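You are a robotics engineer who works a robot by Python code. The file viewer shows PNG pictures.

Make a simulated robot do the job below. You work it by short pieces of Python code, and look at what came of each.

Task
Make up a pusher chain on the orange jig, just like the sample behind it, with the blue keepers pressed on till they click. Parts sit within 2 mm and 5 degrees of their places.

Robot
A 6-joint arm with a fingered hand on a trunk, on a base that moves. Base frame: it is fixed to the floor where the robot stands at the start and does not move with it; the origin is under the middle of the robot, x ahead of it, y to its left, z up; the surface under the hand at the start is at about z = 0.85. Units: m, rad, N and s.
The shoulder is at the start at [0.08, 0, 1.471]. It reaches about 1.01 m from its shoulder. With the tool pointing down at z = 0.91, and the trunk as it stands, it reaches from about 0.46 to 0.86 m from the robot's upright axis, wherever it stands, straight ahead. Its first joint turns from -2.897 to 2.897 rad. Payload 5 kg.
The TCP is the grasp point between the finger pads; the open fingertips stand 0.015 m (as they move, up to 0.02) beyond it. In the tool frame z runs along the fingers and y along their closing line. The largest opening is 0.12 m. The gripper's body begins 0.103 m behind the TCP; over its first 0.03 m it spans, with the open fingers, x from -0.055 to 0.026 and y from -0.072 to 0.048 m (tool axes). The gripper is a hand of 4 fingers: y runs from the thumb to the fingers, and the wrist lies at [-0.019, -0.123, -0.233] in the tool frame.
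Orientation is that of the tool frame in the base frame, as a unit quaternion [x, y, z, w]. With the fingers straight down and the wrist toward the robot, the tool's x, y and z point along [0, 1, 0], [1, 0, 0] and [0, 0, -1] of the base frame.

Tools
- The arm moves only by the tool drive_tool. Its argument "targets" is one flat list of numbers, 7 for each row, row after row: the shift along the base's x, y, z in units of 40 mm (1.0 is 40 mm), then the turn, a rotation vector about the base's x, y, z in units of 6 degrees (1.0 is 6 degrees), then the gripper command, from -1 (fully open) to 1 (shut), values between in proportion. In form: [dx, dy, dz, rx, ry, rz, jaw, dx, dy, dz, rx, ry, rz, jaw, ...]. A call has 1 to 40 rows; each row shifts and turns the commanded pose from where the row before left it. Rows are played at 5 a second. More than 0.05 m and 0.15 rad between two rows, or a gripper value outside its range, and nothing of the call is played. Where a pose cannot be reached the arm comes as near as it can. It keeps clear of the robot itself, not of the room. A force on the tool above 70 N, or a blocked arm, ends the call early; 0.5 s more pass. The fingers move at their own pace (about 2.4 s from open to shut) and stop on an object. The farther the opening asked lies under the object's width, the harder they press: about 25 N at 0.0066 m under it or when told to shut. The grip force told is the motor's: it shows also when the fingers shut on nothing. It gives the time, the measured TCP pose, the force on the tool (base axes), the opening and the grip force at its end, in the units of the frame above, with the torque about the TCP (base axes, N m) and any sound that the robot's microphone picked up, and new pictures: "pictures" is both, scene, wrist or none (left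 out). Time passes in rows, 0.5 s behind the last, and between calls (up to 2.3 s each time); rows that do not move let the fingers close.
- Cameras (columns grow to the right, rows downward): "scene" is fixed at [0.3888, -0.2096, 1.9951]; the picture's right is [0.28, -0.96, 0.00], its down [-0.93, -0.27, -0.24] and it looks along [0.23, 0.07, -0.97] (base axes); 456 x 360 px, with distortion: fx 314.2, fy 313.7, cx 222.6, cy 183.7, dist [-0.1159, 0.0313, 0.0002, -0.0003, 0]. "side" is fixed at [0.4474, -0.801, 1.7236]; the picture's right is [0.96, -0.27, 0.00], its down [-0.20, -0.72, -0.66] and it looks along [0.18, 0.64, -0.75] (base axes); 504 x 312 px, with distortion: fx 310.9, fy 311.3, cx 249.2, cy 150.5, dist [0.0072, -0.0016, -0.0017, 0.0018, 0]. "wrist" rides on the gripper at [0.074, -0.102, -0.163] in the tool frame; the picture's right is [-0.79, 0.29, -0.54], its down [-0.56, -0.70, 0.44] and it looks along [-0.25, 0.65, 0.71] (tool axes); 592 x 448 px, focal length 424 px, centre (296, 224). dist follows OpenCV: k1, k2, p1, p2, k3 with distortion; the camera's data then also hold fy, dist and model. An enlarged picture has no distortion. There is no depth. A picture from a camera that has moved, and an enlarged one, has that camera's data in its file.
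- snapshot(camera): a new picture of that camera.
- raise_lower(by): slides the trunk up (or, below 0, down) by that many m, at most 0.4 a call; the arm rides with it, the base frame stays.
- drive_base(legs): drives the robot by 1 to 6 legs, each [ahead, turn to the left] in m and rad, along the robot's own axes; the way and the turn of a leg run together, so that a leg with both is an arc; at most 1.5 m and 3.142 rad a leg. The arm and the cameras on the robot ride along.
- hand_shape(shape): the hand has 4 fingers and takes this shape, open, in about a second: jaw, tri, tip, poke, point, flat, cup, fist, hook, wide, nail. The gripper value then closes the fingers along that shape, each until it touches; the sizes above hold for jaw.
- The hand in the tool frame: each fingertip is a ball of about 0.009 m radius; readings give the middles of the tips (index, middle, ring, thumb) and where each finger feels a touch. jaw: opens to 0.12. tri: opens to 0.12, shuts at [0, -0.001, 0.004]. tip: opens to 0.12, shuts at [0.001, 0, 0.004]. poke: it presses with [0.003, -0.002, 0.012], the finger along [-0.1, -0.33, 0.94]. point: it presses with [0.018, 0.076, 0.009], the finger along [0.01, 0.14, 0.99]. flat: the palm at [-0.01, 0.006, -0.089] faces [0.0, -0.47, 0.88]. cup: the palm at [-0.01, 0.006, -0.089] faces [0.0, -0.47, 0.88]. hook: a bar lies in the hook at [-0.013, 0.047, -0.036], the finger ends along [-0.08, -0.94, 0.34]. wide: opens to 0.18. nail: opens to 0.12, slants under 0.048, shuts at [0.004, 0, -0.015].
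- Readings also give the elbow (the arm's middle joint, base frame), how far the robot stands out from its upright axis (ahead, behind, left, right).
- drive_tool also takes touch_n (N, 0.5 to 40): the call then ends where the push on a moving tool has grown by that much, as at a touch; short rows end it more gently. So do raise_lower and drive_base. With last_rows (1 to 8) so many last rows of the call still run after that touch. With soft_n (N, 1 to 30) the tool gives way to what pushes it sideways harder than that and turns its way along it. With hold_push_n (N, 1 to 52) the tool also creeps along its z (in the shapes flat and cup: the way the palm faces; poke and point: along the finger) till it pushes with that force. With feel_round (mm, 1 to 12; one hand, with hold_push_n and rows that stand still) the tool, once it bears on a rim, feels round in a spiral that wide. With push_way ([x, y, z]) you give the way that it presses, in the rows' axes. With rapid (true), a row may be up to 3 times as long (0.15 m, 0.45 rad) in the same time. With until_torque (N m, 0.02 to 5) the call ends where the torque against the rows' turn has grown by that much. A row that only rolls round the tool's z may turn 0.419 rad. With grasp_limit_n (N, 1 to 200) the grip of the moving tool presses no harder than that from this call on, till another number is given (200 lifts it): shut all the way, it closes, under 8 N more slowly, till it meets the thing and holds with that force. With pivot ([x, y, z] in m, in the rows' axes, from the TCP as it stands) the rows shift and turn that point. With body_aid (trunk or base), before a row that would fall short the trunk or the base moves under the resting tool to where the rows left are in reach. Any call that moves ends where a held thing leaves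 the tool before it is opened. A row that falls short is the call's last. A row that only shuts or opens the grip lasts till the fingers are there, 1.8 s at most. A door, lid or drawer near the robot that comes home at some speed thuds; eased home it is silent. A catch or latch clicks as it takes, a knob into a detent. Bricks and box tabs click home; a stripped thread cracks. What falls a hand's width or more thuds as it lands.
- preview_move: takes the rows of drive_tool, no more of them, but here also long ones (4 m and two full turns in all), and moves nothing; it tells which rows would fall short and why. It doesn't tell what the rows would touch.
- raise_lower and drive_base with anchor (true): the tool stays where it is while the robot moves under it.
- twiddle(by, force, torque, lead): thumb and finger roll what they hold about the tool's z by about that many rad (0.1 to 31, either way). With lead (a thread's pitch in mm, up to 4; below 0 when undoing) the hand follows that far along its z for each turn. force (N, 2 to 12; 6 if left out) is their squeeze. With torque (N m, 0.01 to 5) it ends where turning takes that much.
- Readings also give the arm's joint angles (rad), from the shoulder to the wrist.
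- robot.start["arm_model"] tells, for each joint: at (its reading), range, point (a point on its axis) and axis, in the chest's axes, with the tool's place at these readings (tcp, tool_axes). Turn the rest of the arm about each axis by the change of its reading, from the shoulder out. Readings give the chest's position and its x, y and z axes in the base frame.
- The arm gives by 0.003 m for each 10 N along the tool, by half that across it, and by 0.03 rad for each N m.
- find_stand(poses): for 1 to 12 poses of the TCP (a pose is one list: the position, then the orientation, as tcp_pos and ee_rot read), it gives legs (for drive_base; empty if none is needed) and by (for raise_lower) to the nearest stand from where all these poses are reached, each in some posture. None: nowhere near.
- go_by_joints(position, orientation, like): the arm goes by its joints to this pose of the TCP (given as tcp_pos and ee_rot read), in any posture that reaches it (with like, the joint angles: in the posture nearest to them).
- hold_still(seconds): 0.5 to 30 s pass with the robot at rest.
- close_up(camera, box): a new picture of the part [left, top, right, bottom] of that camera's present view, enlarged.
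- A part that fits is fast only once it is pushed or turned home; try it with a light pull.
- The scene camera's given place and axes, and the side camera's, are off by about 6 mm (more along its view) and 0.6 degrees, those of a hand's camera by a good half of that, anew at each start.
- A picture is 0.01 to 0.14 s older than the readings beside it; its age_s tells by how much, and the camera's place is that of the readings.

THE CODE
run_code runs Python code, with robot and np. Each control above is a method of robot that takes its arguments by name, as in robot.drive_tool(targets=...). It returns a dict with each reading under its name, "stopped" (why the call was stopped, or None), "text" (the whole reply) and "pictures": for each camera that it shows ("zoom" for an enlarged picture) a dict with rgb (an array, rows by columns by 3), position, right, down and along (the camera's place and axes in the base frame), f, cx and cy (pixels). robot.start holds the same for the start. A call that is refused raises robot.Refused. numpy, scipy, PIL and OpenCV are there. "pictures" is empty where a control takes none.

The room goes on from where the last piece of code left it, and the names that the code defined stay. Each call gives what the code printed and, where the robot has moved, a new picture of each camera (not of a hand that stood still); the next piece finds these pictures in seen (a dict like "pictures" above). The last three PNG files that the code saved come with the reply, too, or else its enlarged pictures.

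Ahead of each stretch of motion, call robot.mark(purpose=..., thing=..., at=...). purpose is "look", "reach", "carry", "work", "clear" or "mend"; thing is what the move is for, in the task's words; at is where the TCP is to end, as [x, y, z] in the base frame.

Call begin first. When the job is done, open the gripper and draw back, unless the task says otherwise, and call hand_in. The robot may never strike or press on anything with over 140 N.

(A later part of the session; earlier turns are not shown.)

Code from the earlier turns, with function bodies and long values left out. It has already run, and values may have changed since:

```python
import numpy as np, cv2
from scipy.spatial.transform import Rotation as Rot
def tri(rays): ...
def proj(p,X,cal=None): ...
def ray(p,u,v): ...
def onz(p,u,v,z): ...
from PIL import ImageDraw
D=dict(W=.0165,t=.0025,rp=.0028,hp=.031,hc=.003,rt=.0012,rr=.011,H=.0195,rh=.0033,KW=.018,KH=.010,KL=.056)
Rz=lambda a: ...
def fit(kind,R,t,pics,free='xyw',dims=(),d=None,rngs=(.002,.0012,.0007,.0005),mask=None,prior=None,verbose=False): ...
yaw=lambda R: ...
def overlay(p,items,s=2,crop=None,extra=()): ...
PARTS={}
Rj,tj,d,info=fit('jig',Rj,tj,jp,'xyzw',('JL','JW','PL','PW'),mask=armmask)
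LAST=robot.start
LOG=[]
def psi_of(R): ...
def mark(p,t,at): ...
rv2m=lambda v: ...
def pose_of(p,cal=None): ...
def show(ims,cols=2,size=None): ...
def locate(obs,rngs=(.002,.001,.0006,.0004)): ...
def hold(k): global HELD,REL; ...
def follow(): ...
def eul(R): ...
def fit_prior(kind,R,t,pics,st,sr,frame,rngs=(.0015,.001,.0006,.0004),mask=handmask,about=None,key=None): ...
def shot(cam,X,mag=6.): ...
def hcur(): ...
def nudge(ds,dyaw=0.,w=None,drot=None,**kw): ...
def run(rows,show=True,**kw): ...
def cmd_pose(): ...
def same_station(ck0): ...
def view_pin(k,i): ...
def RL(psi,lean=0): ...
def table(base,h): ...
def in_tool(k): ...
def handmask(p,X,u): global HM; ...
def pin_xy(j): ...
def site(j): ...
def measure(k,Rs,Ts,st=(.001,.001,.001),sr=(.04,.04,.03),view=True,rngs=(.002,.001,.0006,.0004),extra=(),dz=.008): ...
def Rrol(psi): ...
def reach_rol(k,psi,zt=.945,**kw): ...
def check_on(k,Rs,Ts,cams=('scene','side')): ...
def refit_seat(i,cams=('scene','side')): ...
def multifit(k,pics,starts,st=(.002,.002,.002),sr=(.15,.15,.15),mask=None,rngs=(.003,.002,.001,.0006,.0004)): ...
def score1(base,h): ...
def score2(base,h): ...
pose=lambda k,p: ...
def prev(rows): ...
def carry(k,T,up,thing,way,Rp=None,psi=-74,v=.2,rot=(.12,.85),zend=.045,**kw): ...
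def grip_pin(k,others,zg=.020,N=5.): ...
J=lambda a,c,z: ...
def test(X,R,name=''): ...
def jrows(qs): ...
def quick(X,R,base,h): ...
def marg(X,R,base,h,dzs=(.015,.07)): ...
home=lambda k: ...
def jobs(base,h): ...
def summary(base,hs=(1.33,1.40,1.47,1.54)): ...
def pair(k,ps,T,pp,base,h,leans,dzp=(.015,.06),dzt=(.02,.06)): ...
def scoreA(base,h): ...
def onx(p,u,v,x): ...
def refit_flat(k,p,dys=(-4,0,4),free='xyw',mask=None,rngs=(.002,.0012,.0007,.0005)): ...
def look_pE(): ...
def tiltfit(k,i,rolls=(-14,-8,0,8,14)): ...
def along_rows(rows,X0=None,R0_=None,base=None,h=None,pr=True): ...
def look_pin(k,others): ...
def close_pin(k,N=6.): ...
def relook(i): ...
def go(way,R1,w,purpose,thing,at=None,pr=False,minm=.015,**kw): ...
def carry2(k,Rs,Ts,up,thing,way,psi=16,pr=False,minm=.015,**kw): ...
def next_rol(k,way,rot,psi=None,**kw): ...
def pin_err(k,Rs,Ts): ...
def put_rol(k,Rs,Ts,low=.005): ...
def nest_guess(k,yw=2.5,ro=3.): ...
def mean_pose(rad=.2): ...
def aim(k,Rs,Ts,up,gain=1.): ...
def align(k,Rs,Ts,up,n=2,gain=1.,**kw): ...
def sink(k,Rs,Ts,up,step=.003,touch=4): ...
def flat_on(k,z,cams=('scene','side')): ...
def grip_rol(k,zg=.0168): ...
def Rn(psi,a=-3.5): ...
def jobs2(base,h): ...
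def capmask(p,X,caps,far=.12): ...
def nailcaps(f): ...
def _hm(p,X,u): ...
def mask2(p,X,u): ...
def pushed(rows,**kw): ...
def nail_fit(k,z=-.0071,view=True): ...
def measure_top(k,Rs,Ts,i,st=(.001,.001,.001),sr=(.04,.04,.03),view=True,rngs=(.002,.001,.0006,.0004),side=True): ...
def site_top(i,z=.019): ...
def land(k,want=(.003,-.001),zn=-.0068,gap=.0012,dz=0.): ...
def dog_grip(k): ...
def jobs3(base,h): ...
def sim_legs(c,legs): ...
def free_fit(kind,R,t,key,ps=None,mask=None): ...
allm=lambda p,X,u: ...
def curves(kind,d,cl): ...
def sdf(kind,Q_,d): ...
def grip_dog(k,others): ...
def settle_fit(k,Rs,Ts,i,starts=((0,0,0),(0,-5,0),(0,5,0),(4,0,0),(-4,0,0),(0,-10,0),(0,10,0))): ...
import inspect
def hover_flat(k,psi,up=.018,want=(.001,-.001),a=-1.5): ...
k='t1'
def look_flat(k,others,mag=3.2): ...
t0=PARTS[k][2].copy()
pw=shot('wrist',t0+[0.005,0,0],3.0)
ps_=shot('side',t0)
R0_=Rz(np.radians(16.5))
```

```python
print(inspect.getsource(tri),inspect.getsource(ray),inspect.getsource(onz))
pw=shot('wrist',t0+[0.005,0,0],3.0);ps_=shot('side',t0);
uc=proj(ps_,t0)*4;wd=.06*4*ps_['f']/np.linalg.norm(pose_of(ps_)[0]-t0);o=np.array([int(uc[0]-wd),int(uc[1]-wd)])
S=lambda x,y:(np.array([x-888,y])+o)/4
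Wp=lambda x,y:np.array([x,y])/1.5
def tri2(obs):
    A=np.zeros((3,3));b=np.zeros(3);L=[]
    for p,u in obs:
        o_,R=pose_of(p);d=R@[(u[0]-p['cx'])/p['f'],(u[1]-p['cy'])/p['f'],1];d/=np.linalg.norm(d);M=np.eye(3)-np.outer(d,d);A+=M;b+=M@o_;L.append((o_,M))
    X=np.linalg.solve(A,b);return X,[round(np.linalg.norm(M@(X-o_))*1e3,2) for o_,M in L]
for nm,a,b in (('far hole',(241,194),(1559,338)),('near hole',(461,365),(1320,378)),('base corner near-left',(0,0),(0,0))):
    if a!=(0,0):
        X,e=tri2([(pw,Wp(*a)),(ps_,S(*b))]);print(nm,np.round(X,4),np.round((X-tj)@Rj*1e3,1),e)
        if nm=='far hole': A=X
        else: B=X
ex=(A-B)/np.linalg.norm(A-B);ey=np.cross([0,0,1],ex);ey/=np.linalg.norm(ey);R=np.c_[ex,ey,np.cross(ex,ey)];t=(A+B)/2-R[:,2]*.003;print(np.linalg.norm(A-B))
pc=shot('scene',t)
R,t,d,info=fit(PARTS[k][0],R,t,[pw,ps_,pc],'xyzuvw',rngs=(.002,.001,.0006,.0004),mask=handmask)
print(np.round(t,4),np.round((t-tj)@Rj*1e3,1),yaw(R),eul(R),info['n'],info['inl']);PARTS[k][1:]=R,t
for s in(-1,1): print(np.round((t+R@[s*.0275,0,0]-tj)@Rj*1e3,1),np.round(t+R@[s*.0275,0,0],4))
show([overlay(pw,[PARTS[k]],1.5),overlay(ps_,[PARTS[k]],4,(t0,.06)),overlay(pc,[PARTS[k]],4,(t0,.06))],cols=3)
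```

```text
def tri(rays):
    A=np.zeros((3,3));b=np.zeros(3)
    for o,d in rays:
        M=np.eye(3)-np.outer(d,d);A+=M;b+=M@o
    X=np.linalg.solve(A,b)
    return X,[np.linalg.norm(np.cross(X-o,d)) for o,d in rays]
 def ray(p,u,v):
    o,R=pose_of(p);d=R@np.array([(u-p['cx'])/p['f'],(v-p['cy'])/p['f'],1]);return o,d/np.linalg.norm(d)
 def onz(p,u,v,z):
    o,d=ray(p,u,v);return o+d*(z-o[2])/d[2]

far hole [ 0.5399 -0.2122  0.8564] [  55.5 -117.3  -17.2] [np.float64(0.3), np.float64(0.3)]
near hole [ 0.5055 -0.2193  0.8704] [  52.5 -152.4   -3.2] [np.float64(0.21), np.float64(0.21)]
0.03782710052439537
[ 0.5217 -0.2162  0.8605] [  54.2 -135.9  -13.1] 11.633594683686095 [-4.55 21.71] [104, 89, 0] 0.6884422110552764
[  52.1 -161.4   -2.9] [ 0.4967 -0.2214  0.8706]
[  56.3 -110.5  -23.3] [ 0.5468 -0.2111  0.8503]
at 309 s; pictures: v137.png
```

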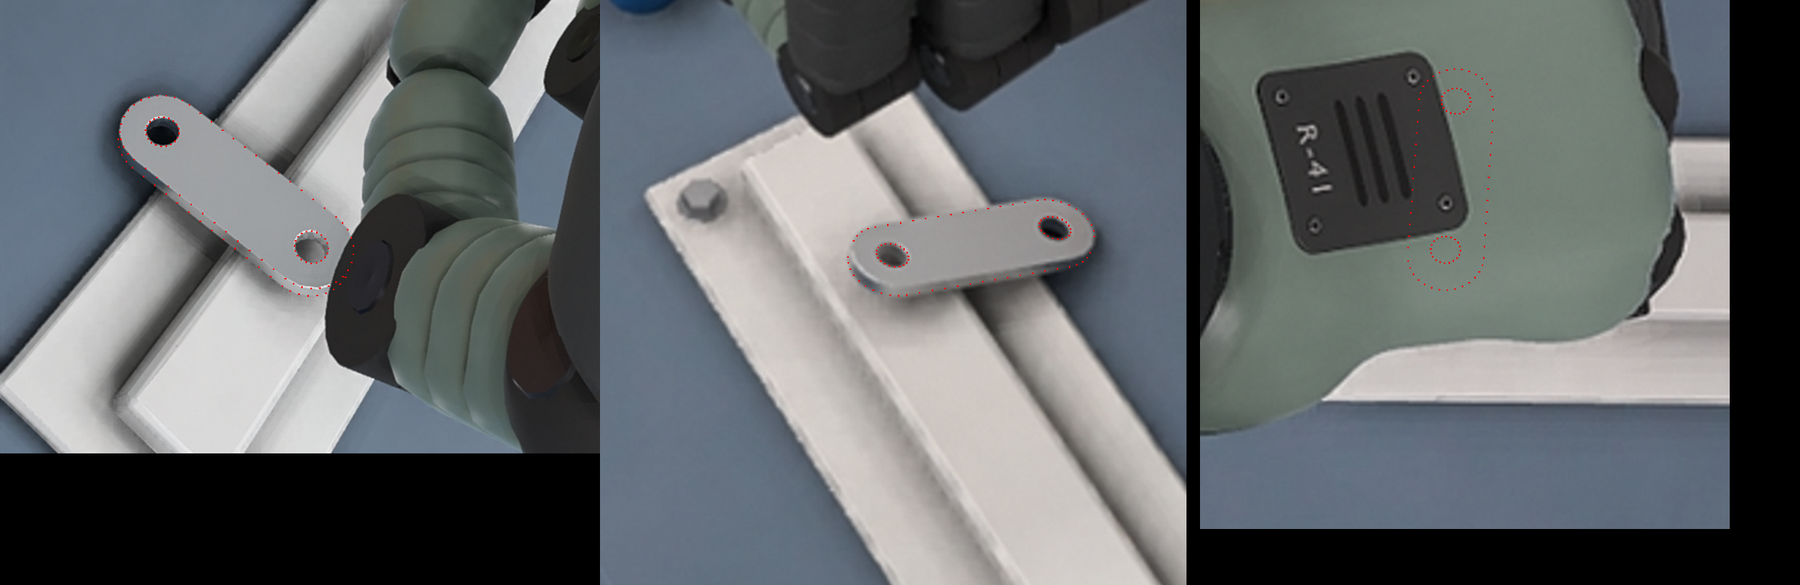

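```python
c=t.copy()
pw2=shot('wrist',c-Rj[:,0]*.012,3.0);ps2=shot('side',c)
def rail_lines(p,s,prof,crop=None):
    im=overlay(p,[],s);dr=ImageDraw.Draw(im)
    for (ac,z),col in prof:
        P=np.array([tj+Rj[:,0]*a+Rj[:,1]*ac for a in np.arange(.005,.12,.004)]);P[:,2]=z
        for u in proj(p,P)*s: dr.ellipse([u[0]-1.3,u[1]-1.3,u[0]+.6,u[1]+.6],fill=col)
    if crop is not None:
        X,w=crop;u=proj(p,X)*s;w=w*s*p['f']/np.linalg.norm(pose_of(p)[0]-X);im=im.crop([int(u[0]-w),int(u[1]-w),int(u[0]+w),int(u[1]+w)])
    return im
prof=[((-.1427,.8632),'red'),((-.166,.8632),'red'),((-.1255,.8535),'blue'),((-.1835,.8535),'blue'),((-.166,.8535),'green'),((-.1427,.8535),'green')]
show([rail_lines(pw2,1.6,prof),rail_lines(ps2,4.5,prof,(c,.05))])
```

```text
at 309 s; pictures: v138.png
```

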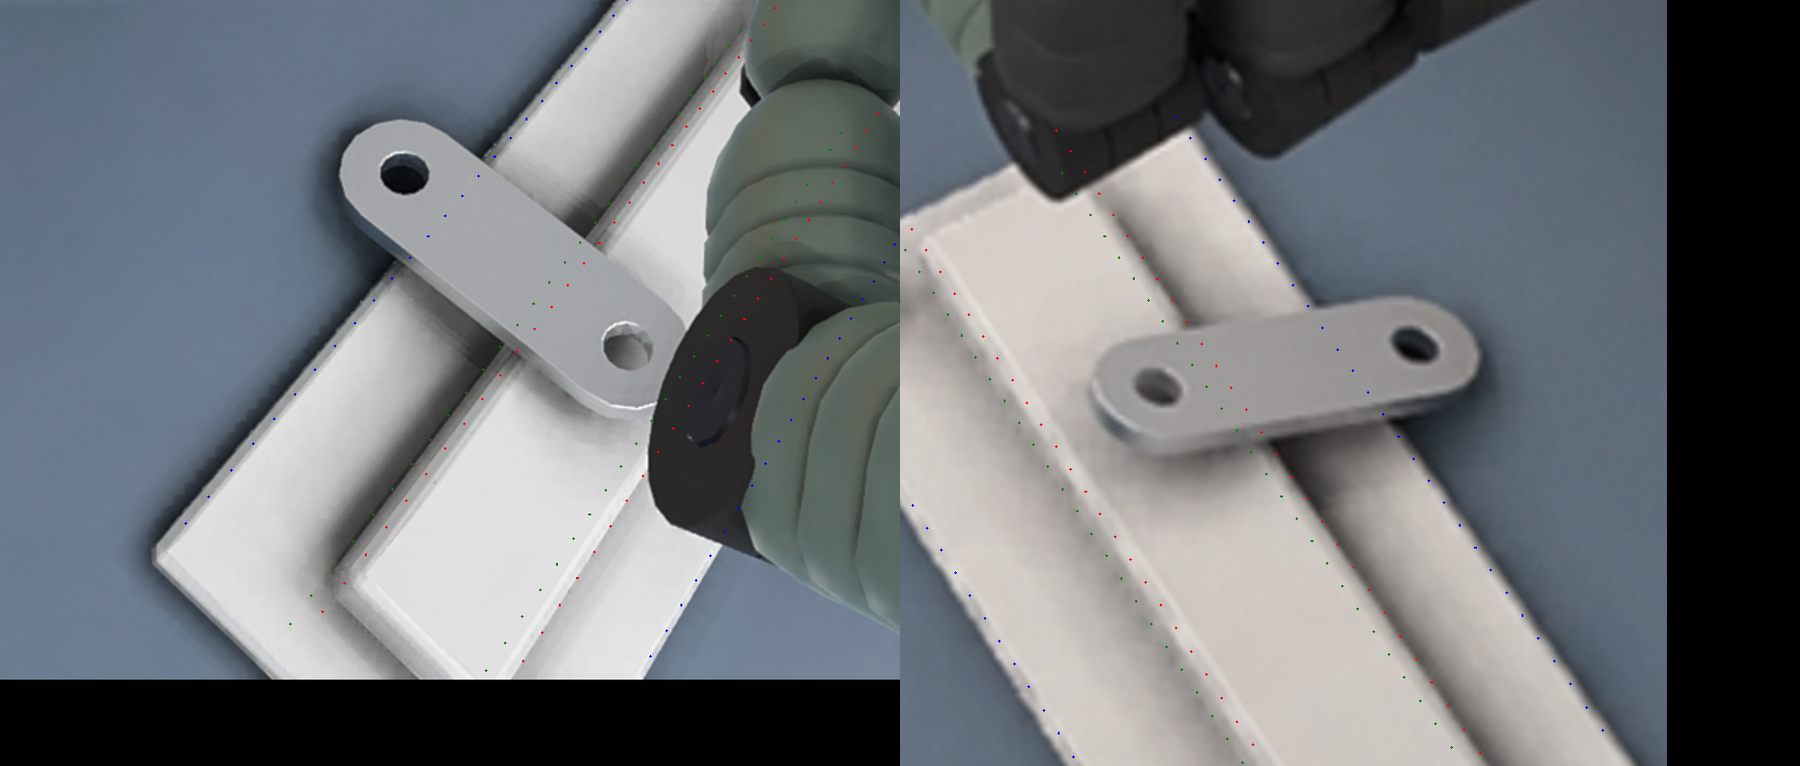

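```python
_,R,t=PARTS[k]
nrm=Rj[:,1]*np.sin(np.radians(21.7))+np.array([0,0,np.cos(np.radians(21.7))])
dR=rv2m(-Rj[:,0]*np.radians(21.7));print(dR@[0,0,1],nrm)
Rg=dR@Rn(-75,-2);print(np.round(Rg,3),np.round(R.T@Rg,3))
cm=t+R@[0,0,.0015];print(np.round((cm-tj)@Rj*1e3,1),cm)
ball=tj+Rj[:,0]*((cm-tj)@Rj[:,0]+.0002)+Rj[:,1]*-.1333;ball[2]=.8632
BM=np.array([.0038,-.0015,-.0156])
Gg=ball-Rg@BM;G=Gg+nrm*.019;print(Gg,G)
test(G,Rg,'hover');test(Gg,Rg,'grip');print(marg(Gg,Rg,(0.0109,-0.3632,.533),1.5394,(0,.02,.06)))
X0=cmd_pose()[0];print(X0)
```

```text
[0.3546 0.1047 0.9291] [0.3546 0.1047 0.9291]
[[ 0.898  0.273 -0.345]
 [ 0.239 -0.961 -0.138]
 [-0.37   0.042 -0.928]] [[ 0.999  0.053  0.003]
 [ 0.053 -0.999  0.015]
 [ 0.004 -0.014 -1.   ]]
[  54.1 -135.4  -11.7] [ 0.5222 -0.216   0.8618]
[ 0.5159 -0.2201  0.8502] [ 0.5226 -0.2181  0.8678]
hover [ 0.05  0.44  0.95 -0.62 -1.86  1.63] every row is in reach
grip [ 0.04  0.43  0.9  -0.61 -1.82  1.66] every row is in reach
0.015194245710088206
[ 0.5179 -0.205   0.9327]
at 309 s; pictures: scene, wrist, side
```

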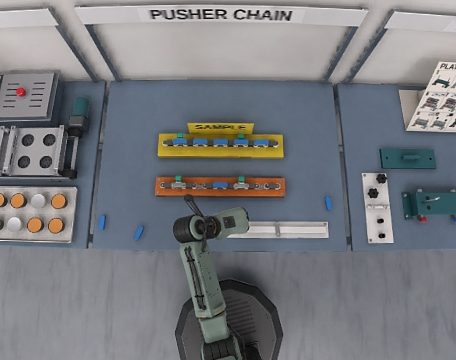

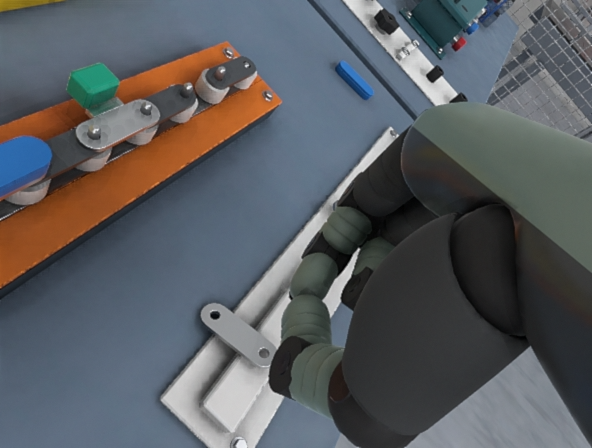

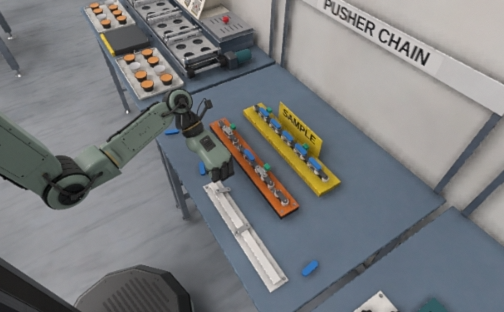

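```python
r=go([G+nrm*.022,G],Rg,.028,'mend','plain top plate that slipped',at=Gg,rot=(0,.85),blend=.02,acc=.2,pr=True,minm=.01)
ps=[(shot('wrist',PARTS[k][2],3.0),k),(shot('wrist',PARTS['t3'][2],3.4),'t3')]
print(locate(ps,(.003,.002,.001,.0006,.0004)));X,Rh=hcur();print('ball target in tool',Rh.T@(ball-X)*1e3,LAST['fingertips'])
show([overlay(p,[PARTS[j]],1.3) for p,j in ps]+[rail_lines(ps[0][0],1.3,prof),overlay(shot('side',ball),[PARTS[k]],4,(ball,.05))])
```

```text
[ 0.519 -0.206  0.929] [  44. -136.   55.] psi -60 m 0.26 1.14
[ 0.522 -0.208  0.919] [  47. -134.   45.] psi -62 m 0.22 1.14
[ 0.525 -0.211  0.907] [  51. -131.   33.] psi -66 m 0.17 1.15
[ 0.528 -0.214  0.894] [  54. -130.   21.] psi -70 m 0.13 1.17
[ 0.527 -0.216  0.881] [  56. -131.    8.] psi -74 m 0.12 1.18
[ 0.524 -0.218  0.872] [  56. -134.   -2.] psi -74 m 0.13 1.19
[ 0.523 -0.218  0.868] [  56. -136.   -6.] psi -74 m 0.14 1.19
margin 0.12
7 rows; every row is in reach
t=311.0 [ 0.5225 -0.2199  0.8681] psi -74.61 tilt [-8.33 20.29] F [0.8, 0.2, 0.1] M [-0.01, 0.01, 0.01] w 0.0279 gf 0.1 stop: None ["joints allow a turn about the tool's z of: [0.349, -3.316]"]
(array([ 0.13,  1.36, -0.33, -0.1 ,  0.34,  1.02]), 148, 0.81)
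ball target in tool [ 3.5458 -2.4632  3.1447] [[0.0037, 0.0235, -0.0143], [-0.0107, -0.004, -0.0557], [-0.0335, -0.0082, -0.0654], [0.0028, -0.0237, -0.0173]]
at 311 s; pictures: scene, wrist, side, v139.png
```

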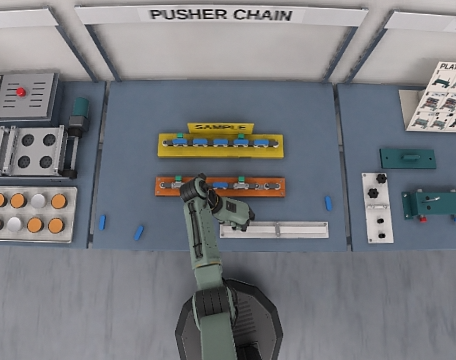

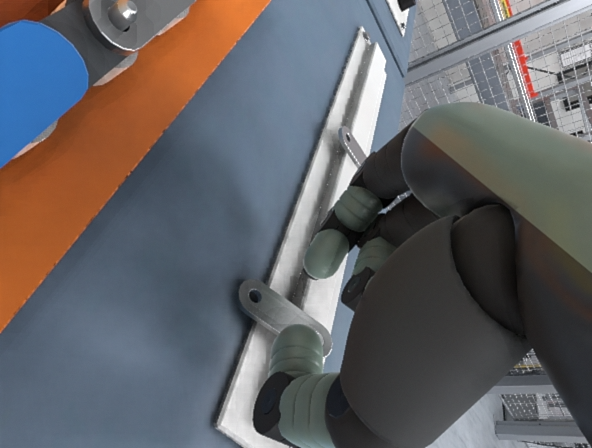

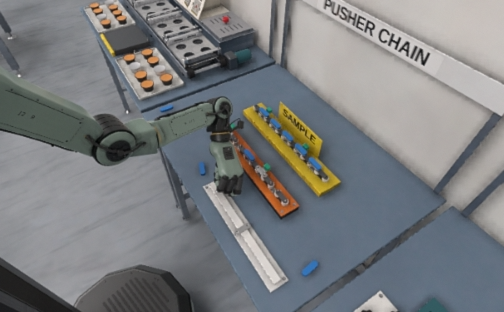

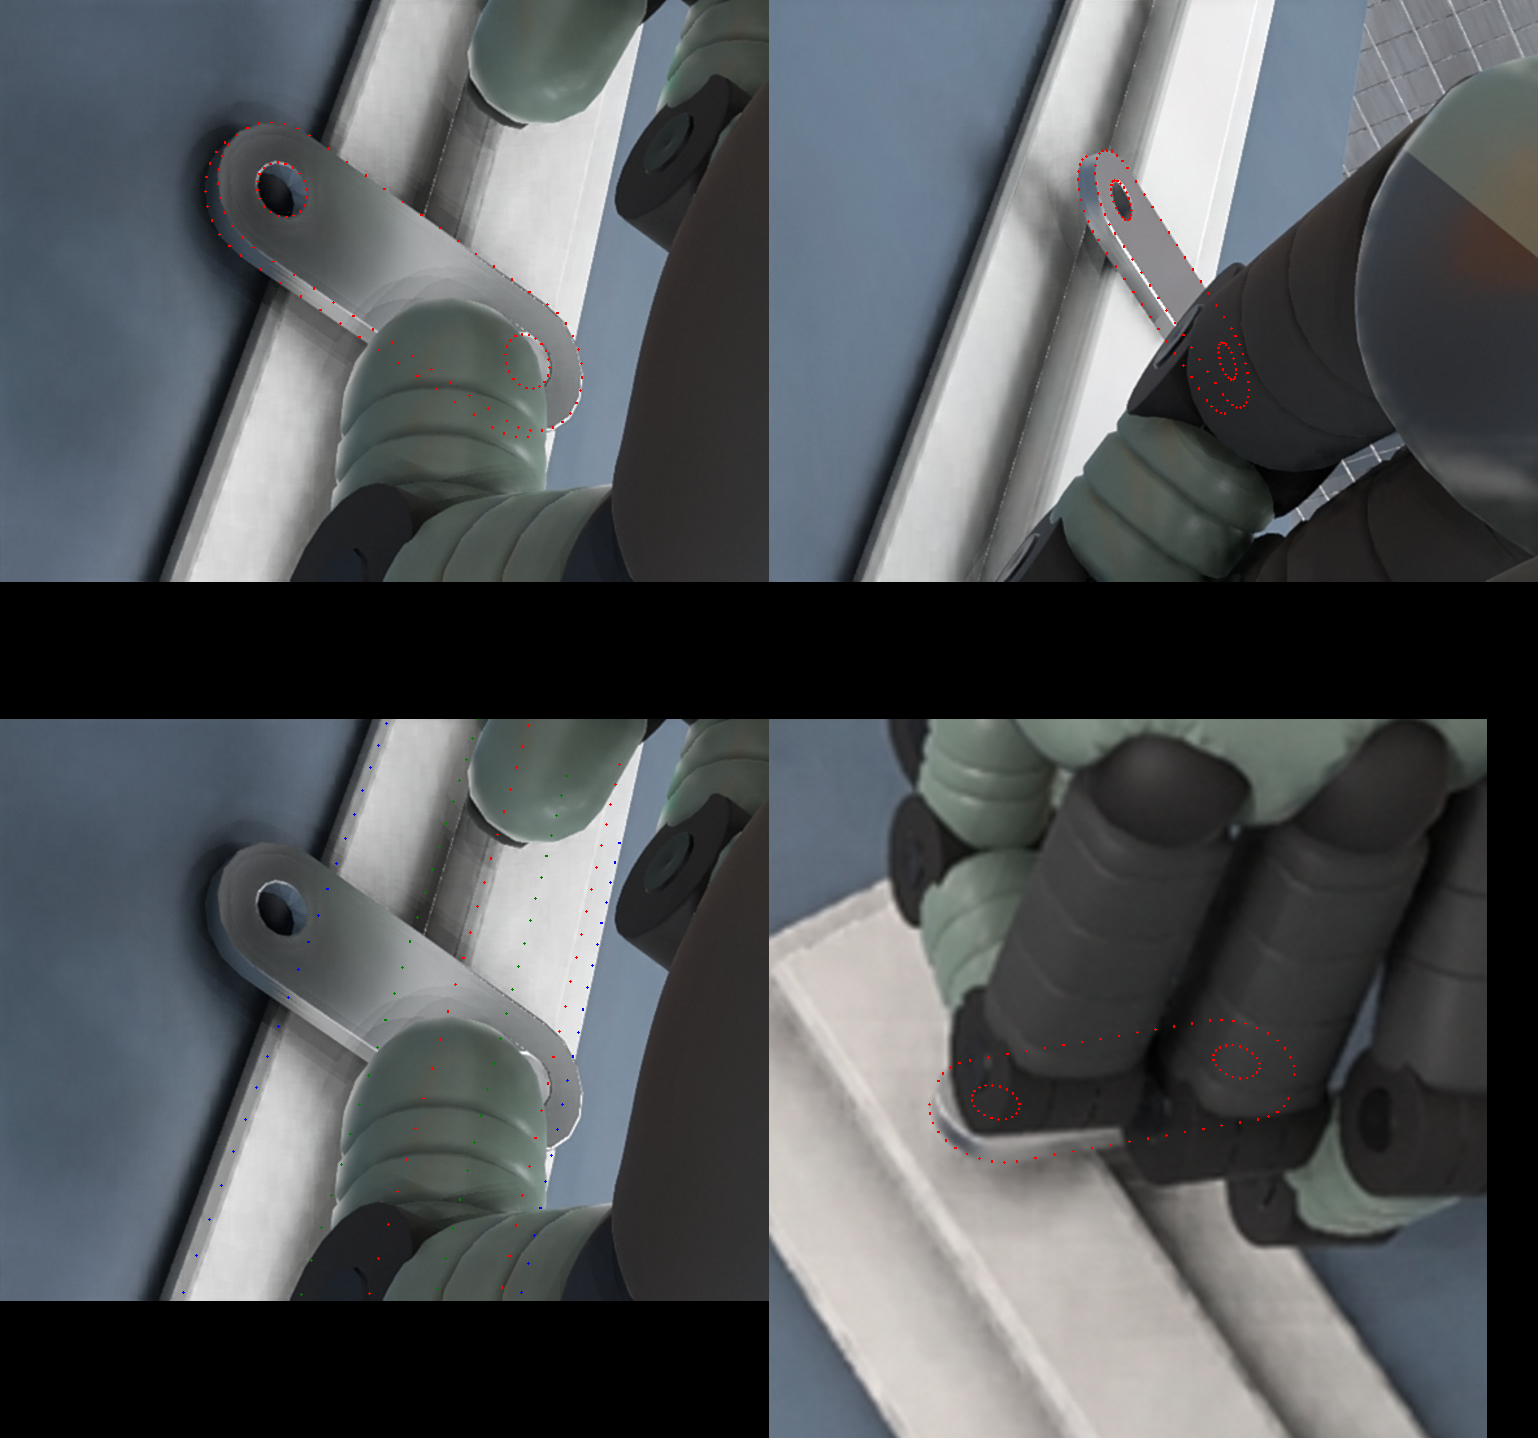

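```python
X,Rh=hcur();e=ball-Rh@BM-mean_pose()[0];ez=nrm*(e@nrm);print(e,ez)
r=nudge([e-ez+ez*.3,ez*.3,ez*.2,ez*.12,ez*.08],touch_n=2)
ps=[(shot('wrist',PARTS[k][2],3.0),k),(shot('wrist',PARTS['t3'][2],3.4),'t3')]
print(locate(ps,(.003,.002,.001,.0006,.0004)));X,Rh=hcur();print('ball target in tool',Rh.T@(ball-X)*1e3,'plate mid',Rh.T@(cm-X)*1e3,LAST['fingertips'])
for f in np.array(LAST['fingertips'])[[0,3]]: P=X+Rh@f;print(np.round((P-tj)@Rj*1e3,1),round(P[2],4))
show([overlay(p,[PARTS[j]],1.3) for p,j in ps[:1]]+[rail_lines(ps[0][0],1.3,prof)])
```

```text
[-0.0069 -0.0018 -0.0174] [-0.0067 -0.002  -0.0175]
t=312.9 [ 0.5165 -0.2212  0.852 ] psi -74.50 tilt [-8.35 20.28] F [1.0, 0.1, 0.4] M [-0.03, 0.0, -0.01] w 0.0283 gf 0.1 stop: stopped in row 5: the force on the tool changed by as much as was asked; the commanded pose now lies on the row's line, as far along as the tool got ['touch: [[0.0079, 0.0184, -0.0045], -, -, -]', "joints allow a turn about the tool's z of: [0.349, -3.142]", "stopped in row 5: the force on the tool changed by as much as was asked; the commanded pose now lies on the row's line, as far along as the tool got"]
(array([ 0.35,  0.38, -0.55, -0.94,  0.06,  0.32]), 157, 0.83)
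ball target in tool [  3.7071  -1.9227 -14.4098] plate mid [  2.2752  -2.1511 -12.3835] [[0.0037, 0.0235, -0.0143], [-0.0107, -0.004, -0.0557], [-0.0335, -0.0082, -0.0654], [0.0028, -0.0237, -0.0173]]
[  79.7 -133.8   -9.3] 0.8643
[  32.4 -132.7   -8.4] 0.8652
at 313 s; pictures: scene, wrist, side, v140.png
```

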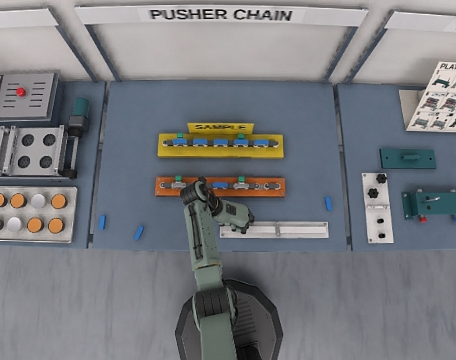

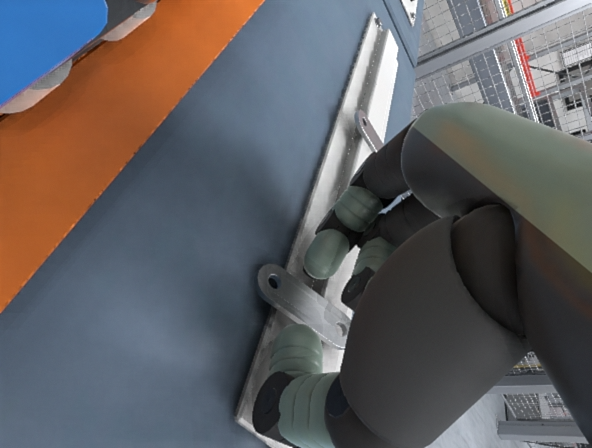

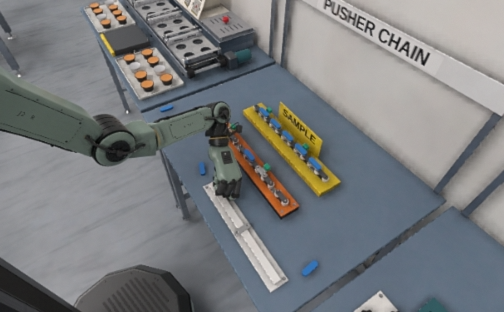

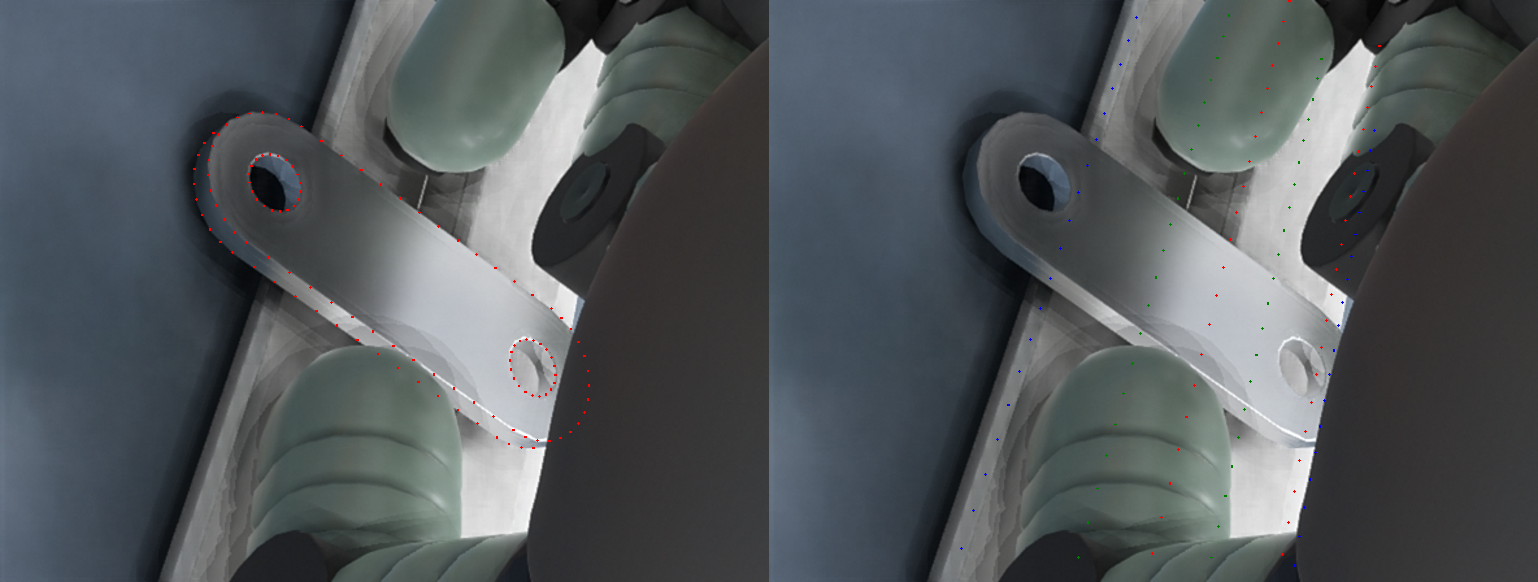

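```python
ck=LAST['clock'];r=run([[0,0,0,0,0,0,1]]*3,grasp_limit_n=6);same_station(ck);print(LAST['fingertips'])
show([nail_fit(k)],cols=1)
```

```text
t=314.0 [ 0.5166 -0.2213  0.8521] psi -74.50 tilt [-8.35 20.28] F [-0.3, -0.8, 0.5] M [-0.02, -0.02, -0.02] w 0.015 gf 5.3 stop: None ['mean force: [0.34, -0.02, 1.71]', 'touch: [[0.0058, 0.0074, -0.0109], -, -, [0.0017, -0.0114, -0.0136]]', "joints allow a turn about the tool's z of: [0.349, -3.142]"]
[[0.0052, 0.0144, -0.0148], [-0.0107, -0.004, -0.0557], [-0.0335, -0.0069, -0.0667], [0.0031, -0.0199, -0.0173]]
[74, 73, 74, 72, 74] 0.94 [79]
[-2.88 21.36] (array([ 0.0027, -0.0025, -0.0111]), np.float64(-2.208183679083106))
at 314 s; pictures: scene, wrist, side, v141.png
```

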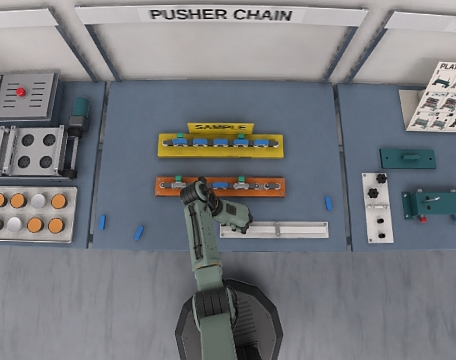

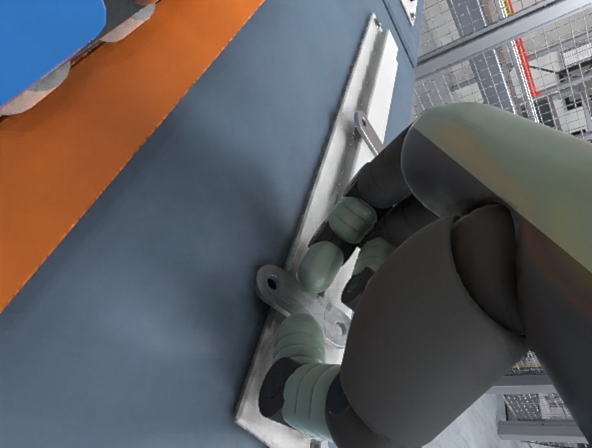

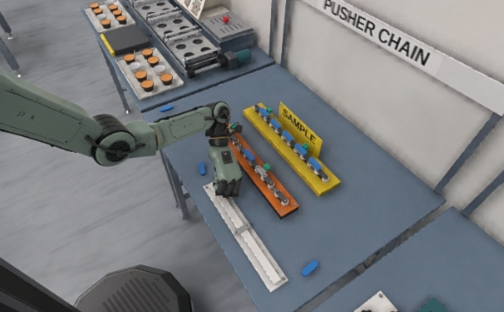

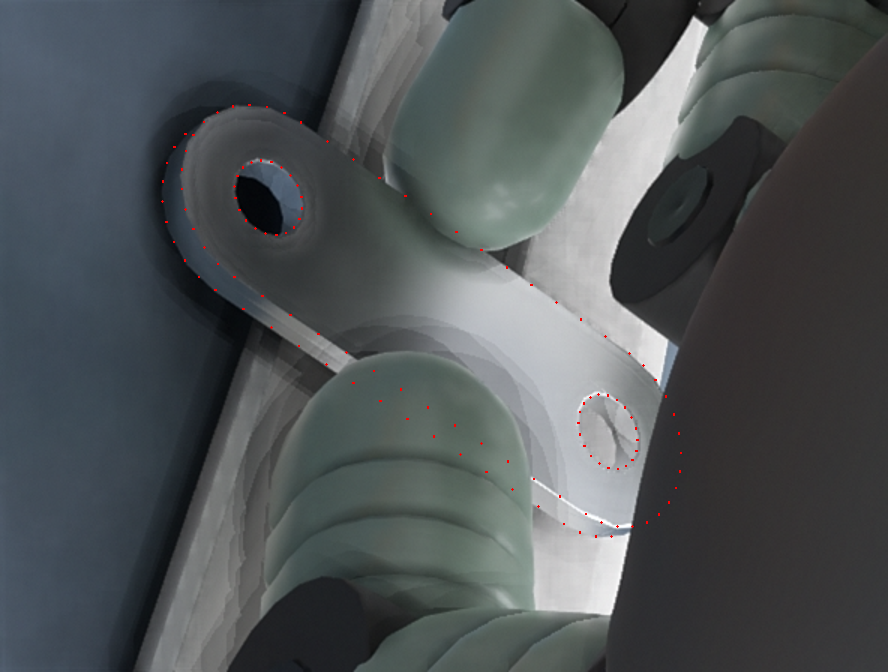

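```python
i=1;Rs,Ts,dd=site_top(i);mark('carry','plain top plate',Ts+[0,0,-.01])
r=nudge([nrm*.003,nrm*.007,nrm*.007,nrm*.003],w=0)
if not r['stopped']:
    hcur();follow();print(LAST['fingertips']);show([nail_fit(k)],cols=1)
```

```text
t=315.3 [ 0.5234 -0.2193  0.8701] psi -74.50 tilt [-8.35 20.28] F [0.3, 0.0, -0.2] M [-0.05, 0.0, 0.0] w 0.0115 gf 3.1 stop: None ['touch: [[-0.0008, 0.006, -0.008], -, -, [-0.0023, -0.0106, -0.0068]]', "joints allow a turn about the tool's z of: [0.349, -3.142]"]
[[0.0052, 0.013, -0.0147], [-0.0113, -0.0039, -0.0628], [-0.0329, -0.0067, -0.0724], [0.0031, -0.0199, -0.0173]]
[27, 21, 28, 24, 31] 0.82 [38]
[-4.34 17.21] (array([ 0.0034, -0.003 , -0.0105]), np.float64(-1.1760828779134727))
at 315 s; pictures: scene, wrist, side, v142.png
```

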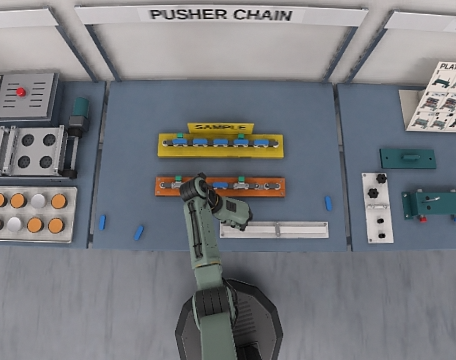

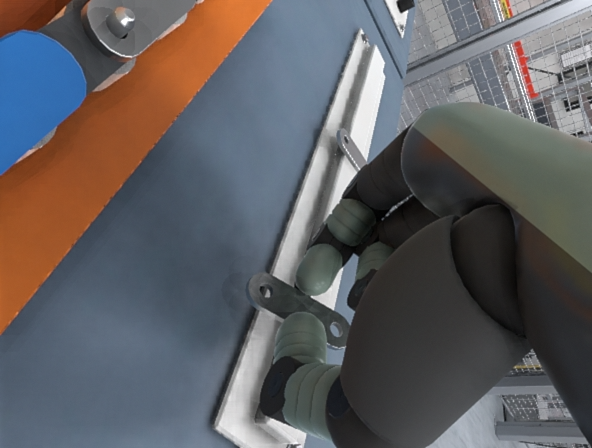

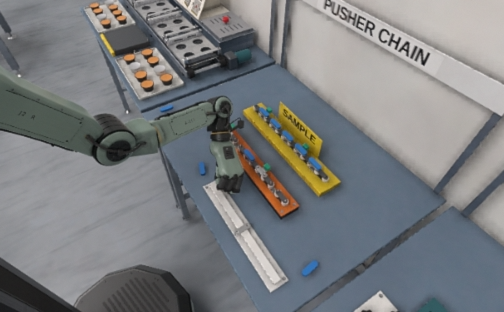

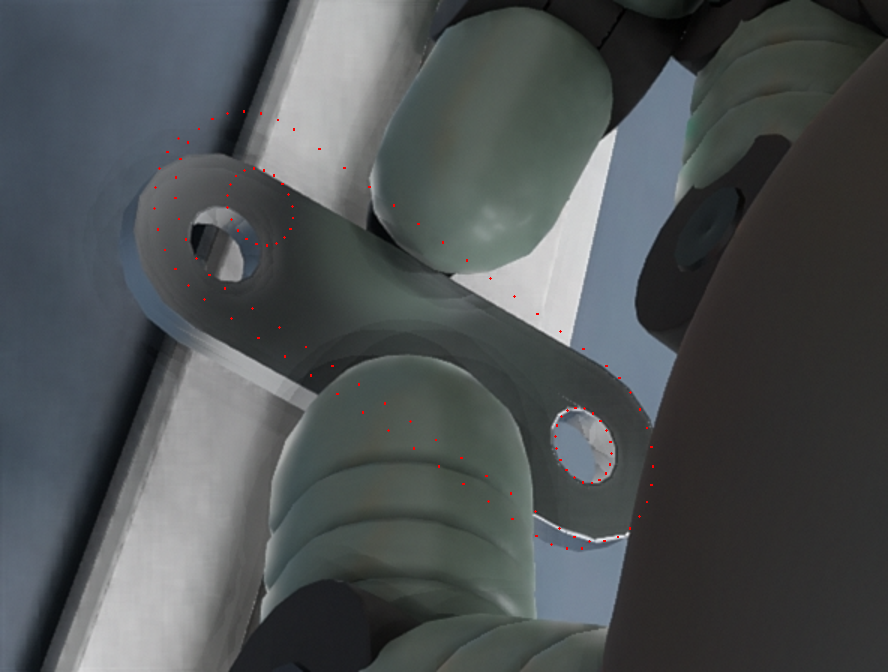

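```python
def refit_held(k,pics,z0s=(-.006,-.008),pits=(-12,-6,0,6,12),x0s=(.001,.004),dys=(0,)):
    X,Rh=hcur();f=np.array(LAST['fingertips']);out=[]
    for z0 in z0s:
      for pit in pits:
        for x0 in x0s:
          for dy in dys:
            R0_=Rh@rv2m([0,np.radians(-pit),0])@Rz(np.radians(dy))@np.diag([1,-1,-1.]);t0=X+Rh@[x0,(f[0,1]+f[3,1])/2+.0005,z0]
            R,t,info=fit_prior(PARTS[k][0],R0_,t0,pics,(.002,.001,.002),(.08,.15,.06),Rh,about=t0,mask=handmask,rngs=(.002,.001,.0006,.0004))
            out.append((info['inl']*sum(info['n']),R,t,info))
    out.sort(key=lambda a:-a[0])
    for o in out[:5]: print(round(o[0]),np.round(Rh.T@(o[2]-X)*1e3,1),np.round(np.degrees(Rot.from_matrix(Rh.T@o[1]@np.diag([1,-1,-1.])).as_rotvec()),1))
    PARTS[k][1:]=out[0][1:3];hold(k)
ps=[(shot('wrist',PARTS['t3'][2],3.4),'t3')];print(locate(ps,(.003,.002,.001,.0006,.0004)))
p=shot('wrist',PARTS[k][2],3.4);refit_held(k,[p]);print(eul(PARTS[k][1]));show([overlay(p,[PARTS[k]],1.5),overlay(shot('side',PARTS[k][2]),[PARTS[k]],4,(PARTS[k][2],.05))])
```

```text
(array([ 0.04,  0.21, -0.65,  0.6 ,  0.09,  0.06]), 71, 0.8)
82 [ 2.6 -3.5 -7.3] [ 0.2 -3.5 -2. ]
81 [ 2.7 -3.5 -7.3] [ 0.2 -3.4 -2.1]
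80 [ 2.8 -3.6 -7.5] [ 0.4 -3.1 -2.3]
80 [ 2.6 -3.4 -7.2] [ 0.1 -3.4 -2.1]
79 [ 2.7 -3.5 -7.3] [ 0.3 -3.2 -2.2]
[-1.79 25.28]
at 315 s; pictures: v143.png
```

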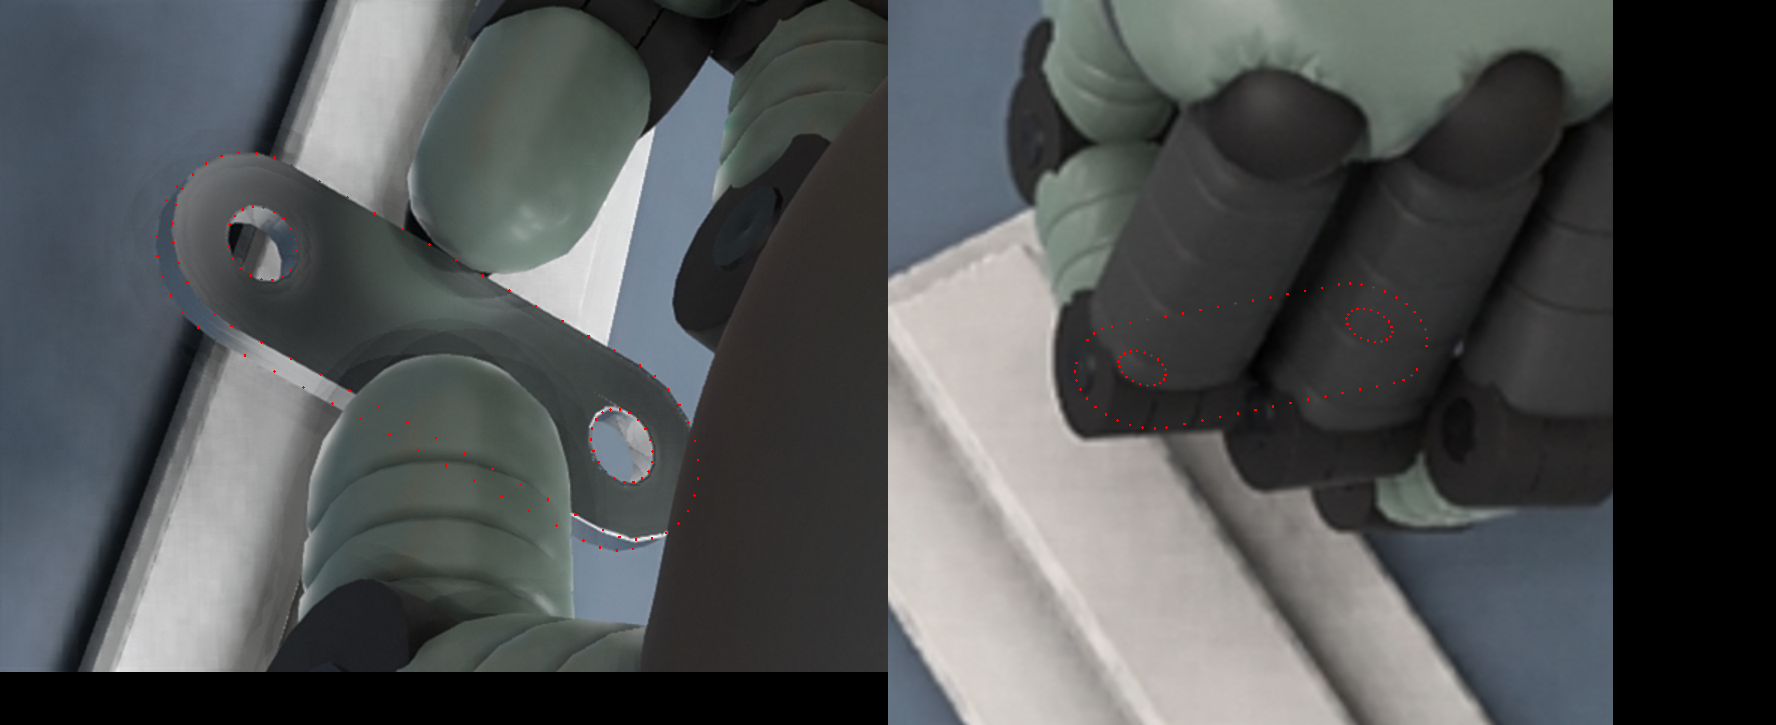

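```python
r=carry2(k,Rs,Ts,.0155,'plain top plate',way=lambda a,b:[np.r_[a[:2]+(b-a)[:2]*.12,b[2]+.022],b+[0,0,.024]],psi=16,rot=(.02,.85),blend=.04,acc=.1,v=.1,wmax=.11,vend=(.008,.04))
if not r['stopped']: b,s_,ps=settle_fit(k,Rs,Ts,i)
```

```text
margin 0.12
22 rows; every row is in reach
t=319.9 [ 0.6198 -0.0557  0.8998] psi 13.91 tilt [3.37 1.15] F [0.0, -0.7, -0.4] M [0.04, 0.01, 0.02] w 0.01 gf 2.2 stop: None ['touch: [[-0.001, 0.0062, -0.0065], -, -, [-0.0014, -0.0103, -0.0067]]', "joints allow a turn about the tool's z of: [1.745, -1.571]"]
hand (array([ 0.17,  1.5 ,  1.05, -0.28,  0.36,  1.5 ]), 141, 0.83) part {'dt': array([-0.62,  0.85,  1.08]), 'dr': array([-0.76, -3.66,  1.78]), 'n': [88, 63], 'inl': 0.76}
t1 off mm (along, across, up) [-0.95  1.19 13.67] yaw -1.58 roll/pitch [ 0.11 -3.7 ] [ 2.6 -2.7 -6. ]
[116, 116, 116, 117, 116, 69, 115] 0.77 [88, 64]
hand (array([ 0.17,  1.5 ,  1.09, -0.36,  0.42,  1.6 ]), 142, 0.84) part {'dt': array([-0.03,  0.  ,  0.05]), 'dr': array([ 0.18, -0.09,  0.06]), 'n': [88, 62], 'inl': 0.83}
t1 off mm (along, across, up) [-0.93  1.22 13.65] yaw -1.66 roll/pitch [ 0.01 -3.86] [ 2.6 -2.6 -6. ]
[[-0.88  1.77 12.37]
 [-0.98  0.67 14.93]]
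at 320 s; pictures: scene, wrist, side, v144.png
```

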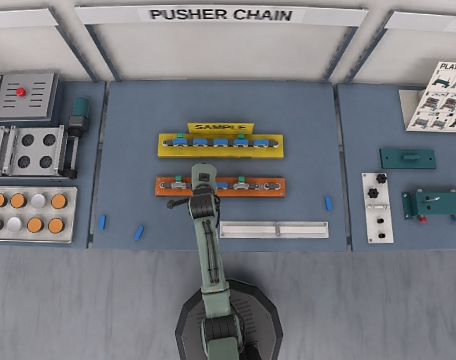

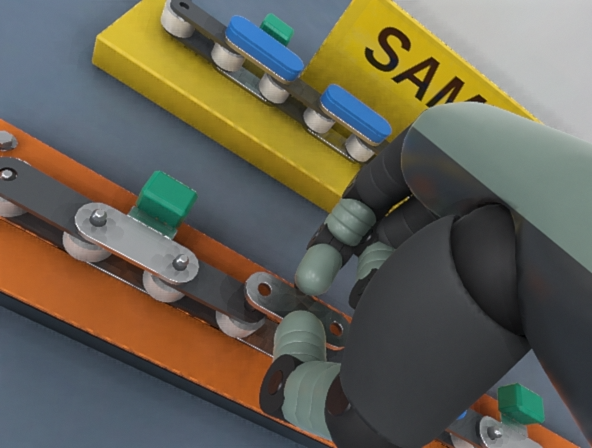

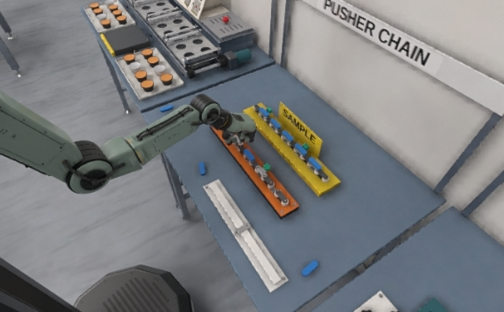

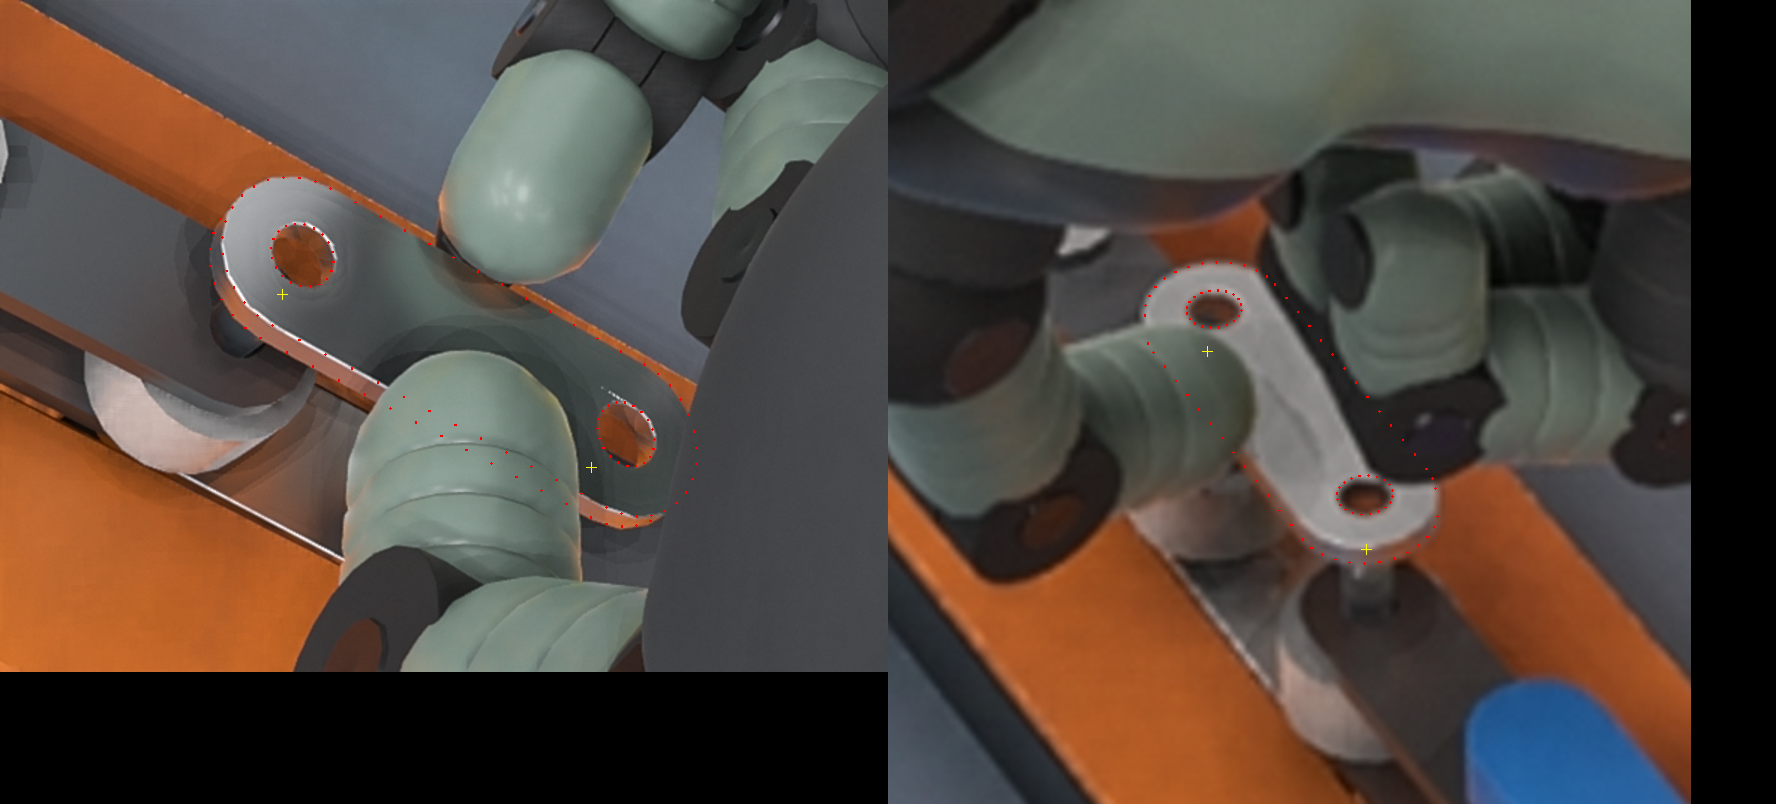

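```python
r=sink(k,Rs,Ts,.0015,.003,3)
if LAST['grip_width']>.005: b,s_,ps=measure_top(k,Rs,Ts,i);print(np.round(pin_err(k,Rs,Ts),2))
```

```text
lateral [  0.44  -1.16 -12.28]
t=321.6 [ 0.618  -0.0542  0.8874] psi 15.79 tilt [7.19 1.9 ] F [0.3, -0.4, 0.8] M [-0.02, 0.05, 0.0] w 0.0105 gf 3.6 stop: None ['touch: [[-0.0018, 0.0061, -0.0072], -, -, [-0.0019, -0.0113, -0.0072]]', "joints allow a turn about the tool's z of: [1.745, -1.571]"]
hand (array([ 0.44,  0.68,  0.21, -0.26,  0.54,  0.39]), 123, 0.79) part {'dt': array([ 0.14, -0.2 , -0.38]), 'dr': array([-0.99, -0.32, -0.42]), 'n': [67, 30], 'inl': 0.84}
t1 off mm (along, across, up) [-0.72  0.03  1.72] yaw 0.40 roll/pitch [ 1.44 -0.26] [ 2.7 -2.9 -6.3]
[[-0.72 -0.1   1.63]
 [-0.72  0.17  1.8 ]]
at 322 s; pictures: scene, wrist, side, v145.png
```

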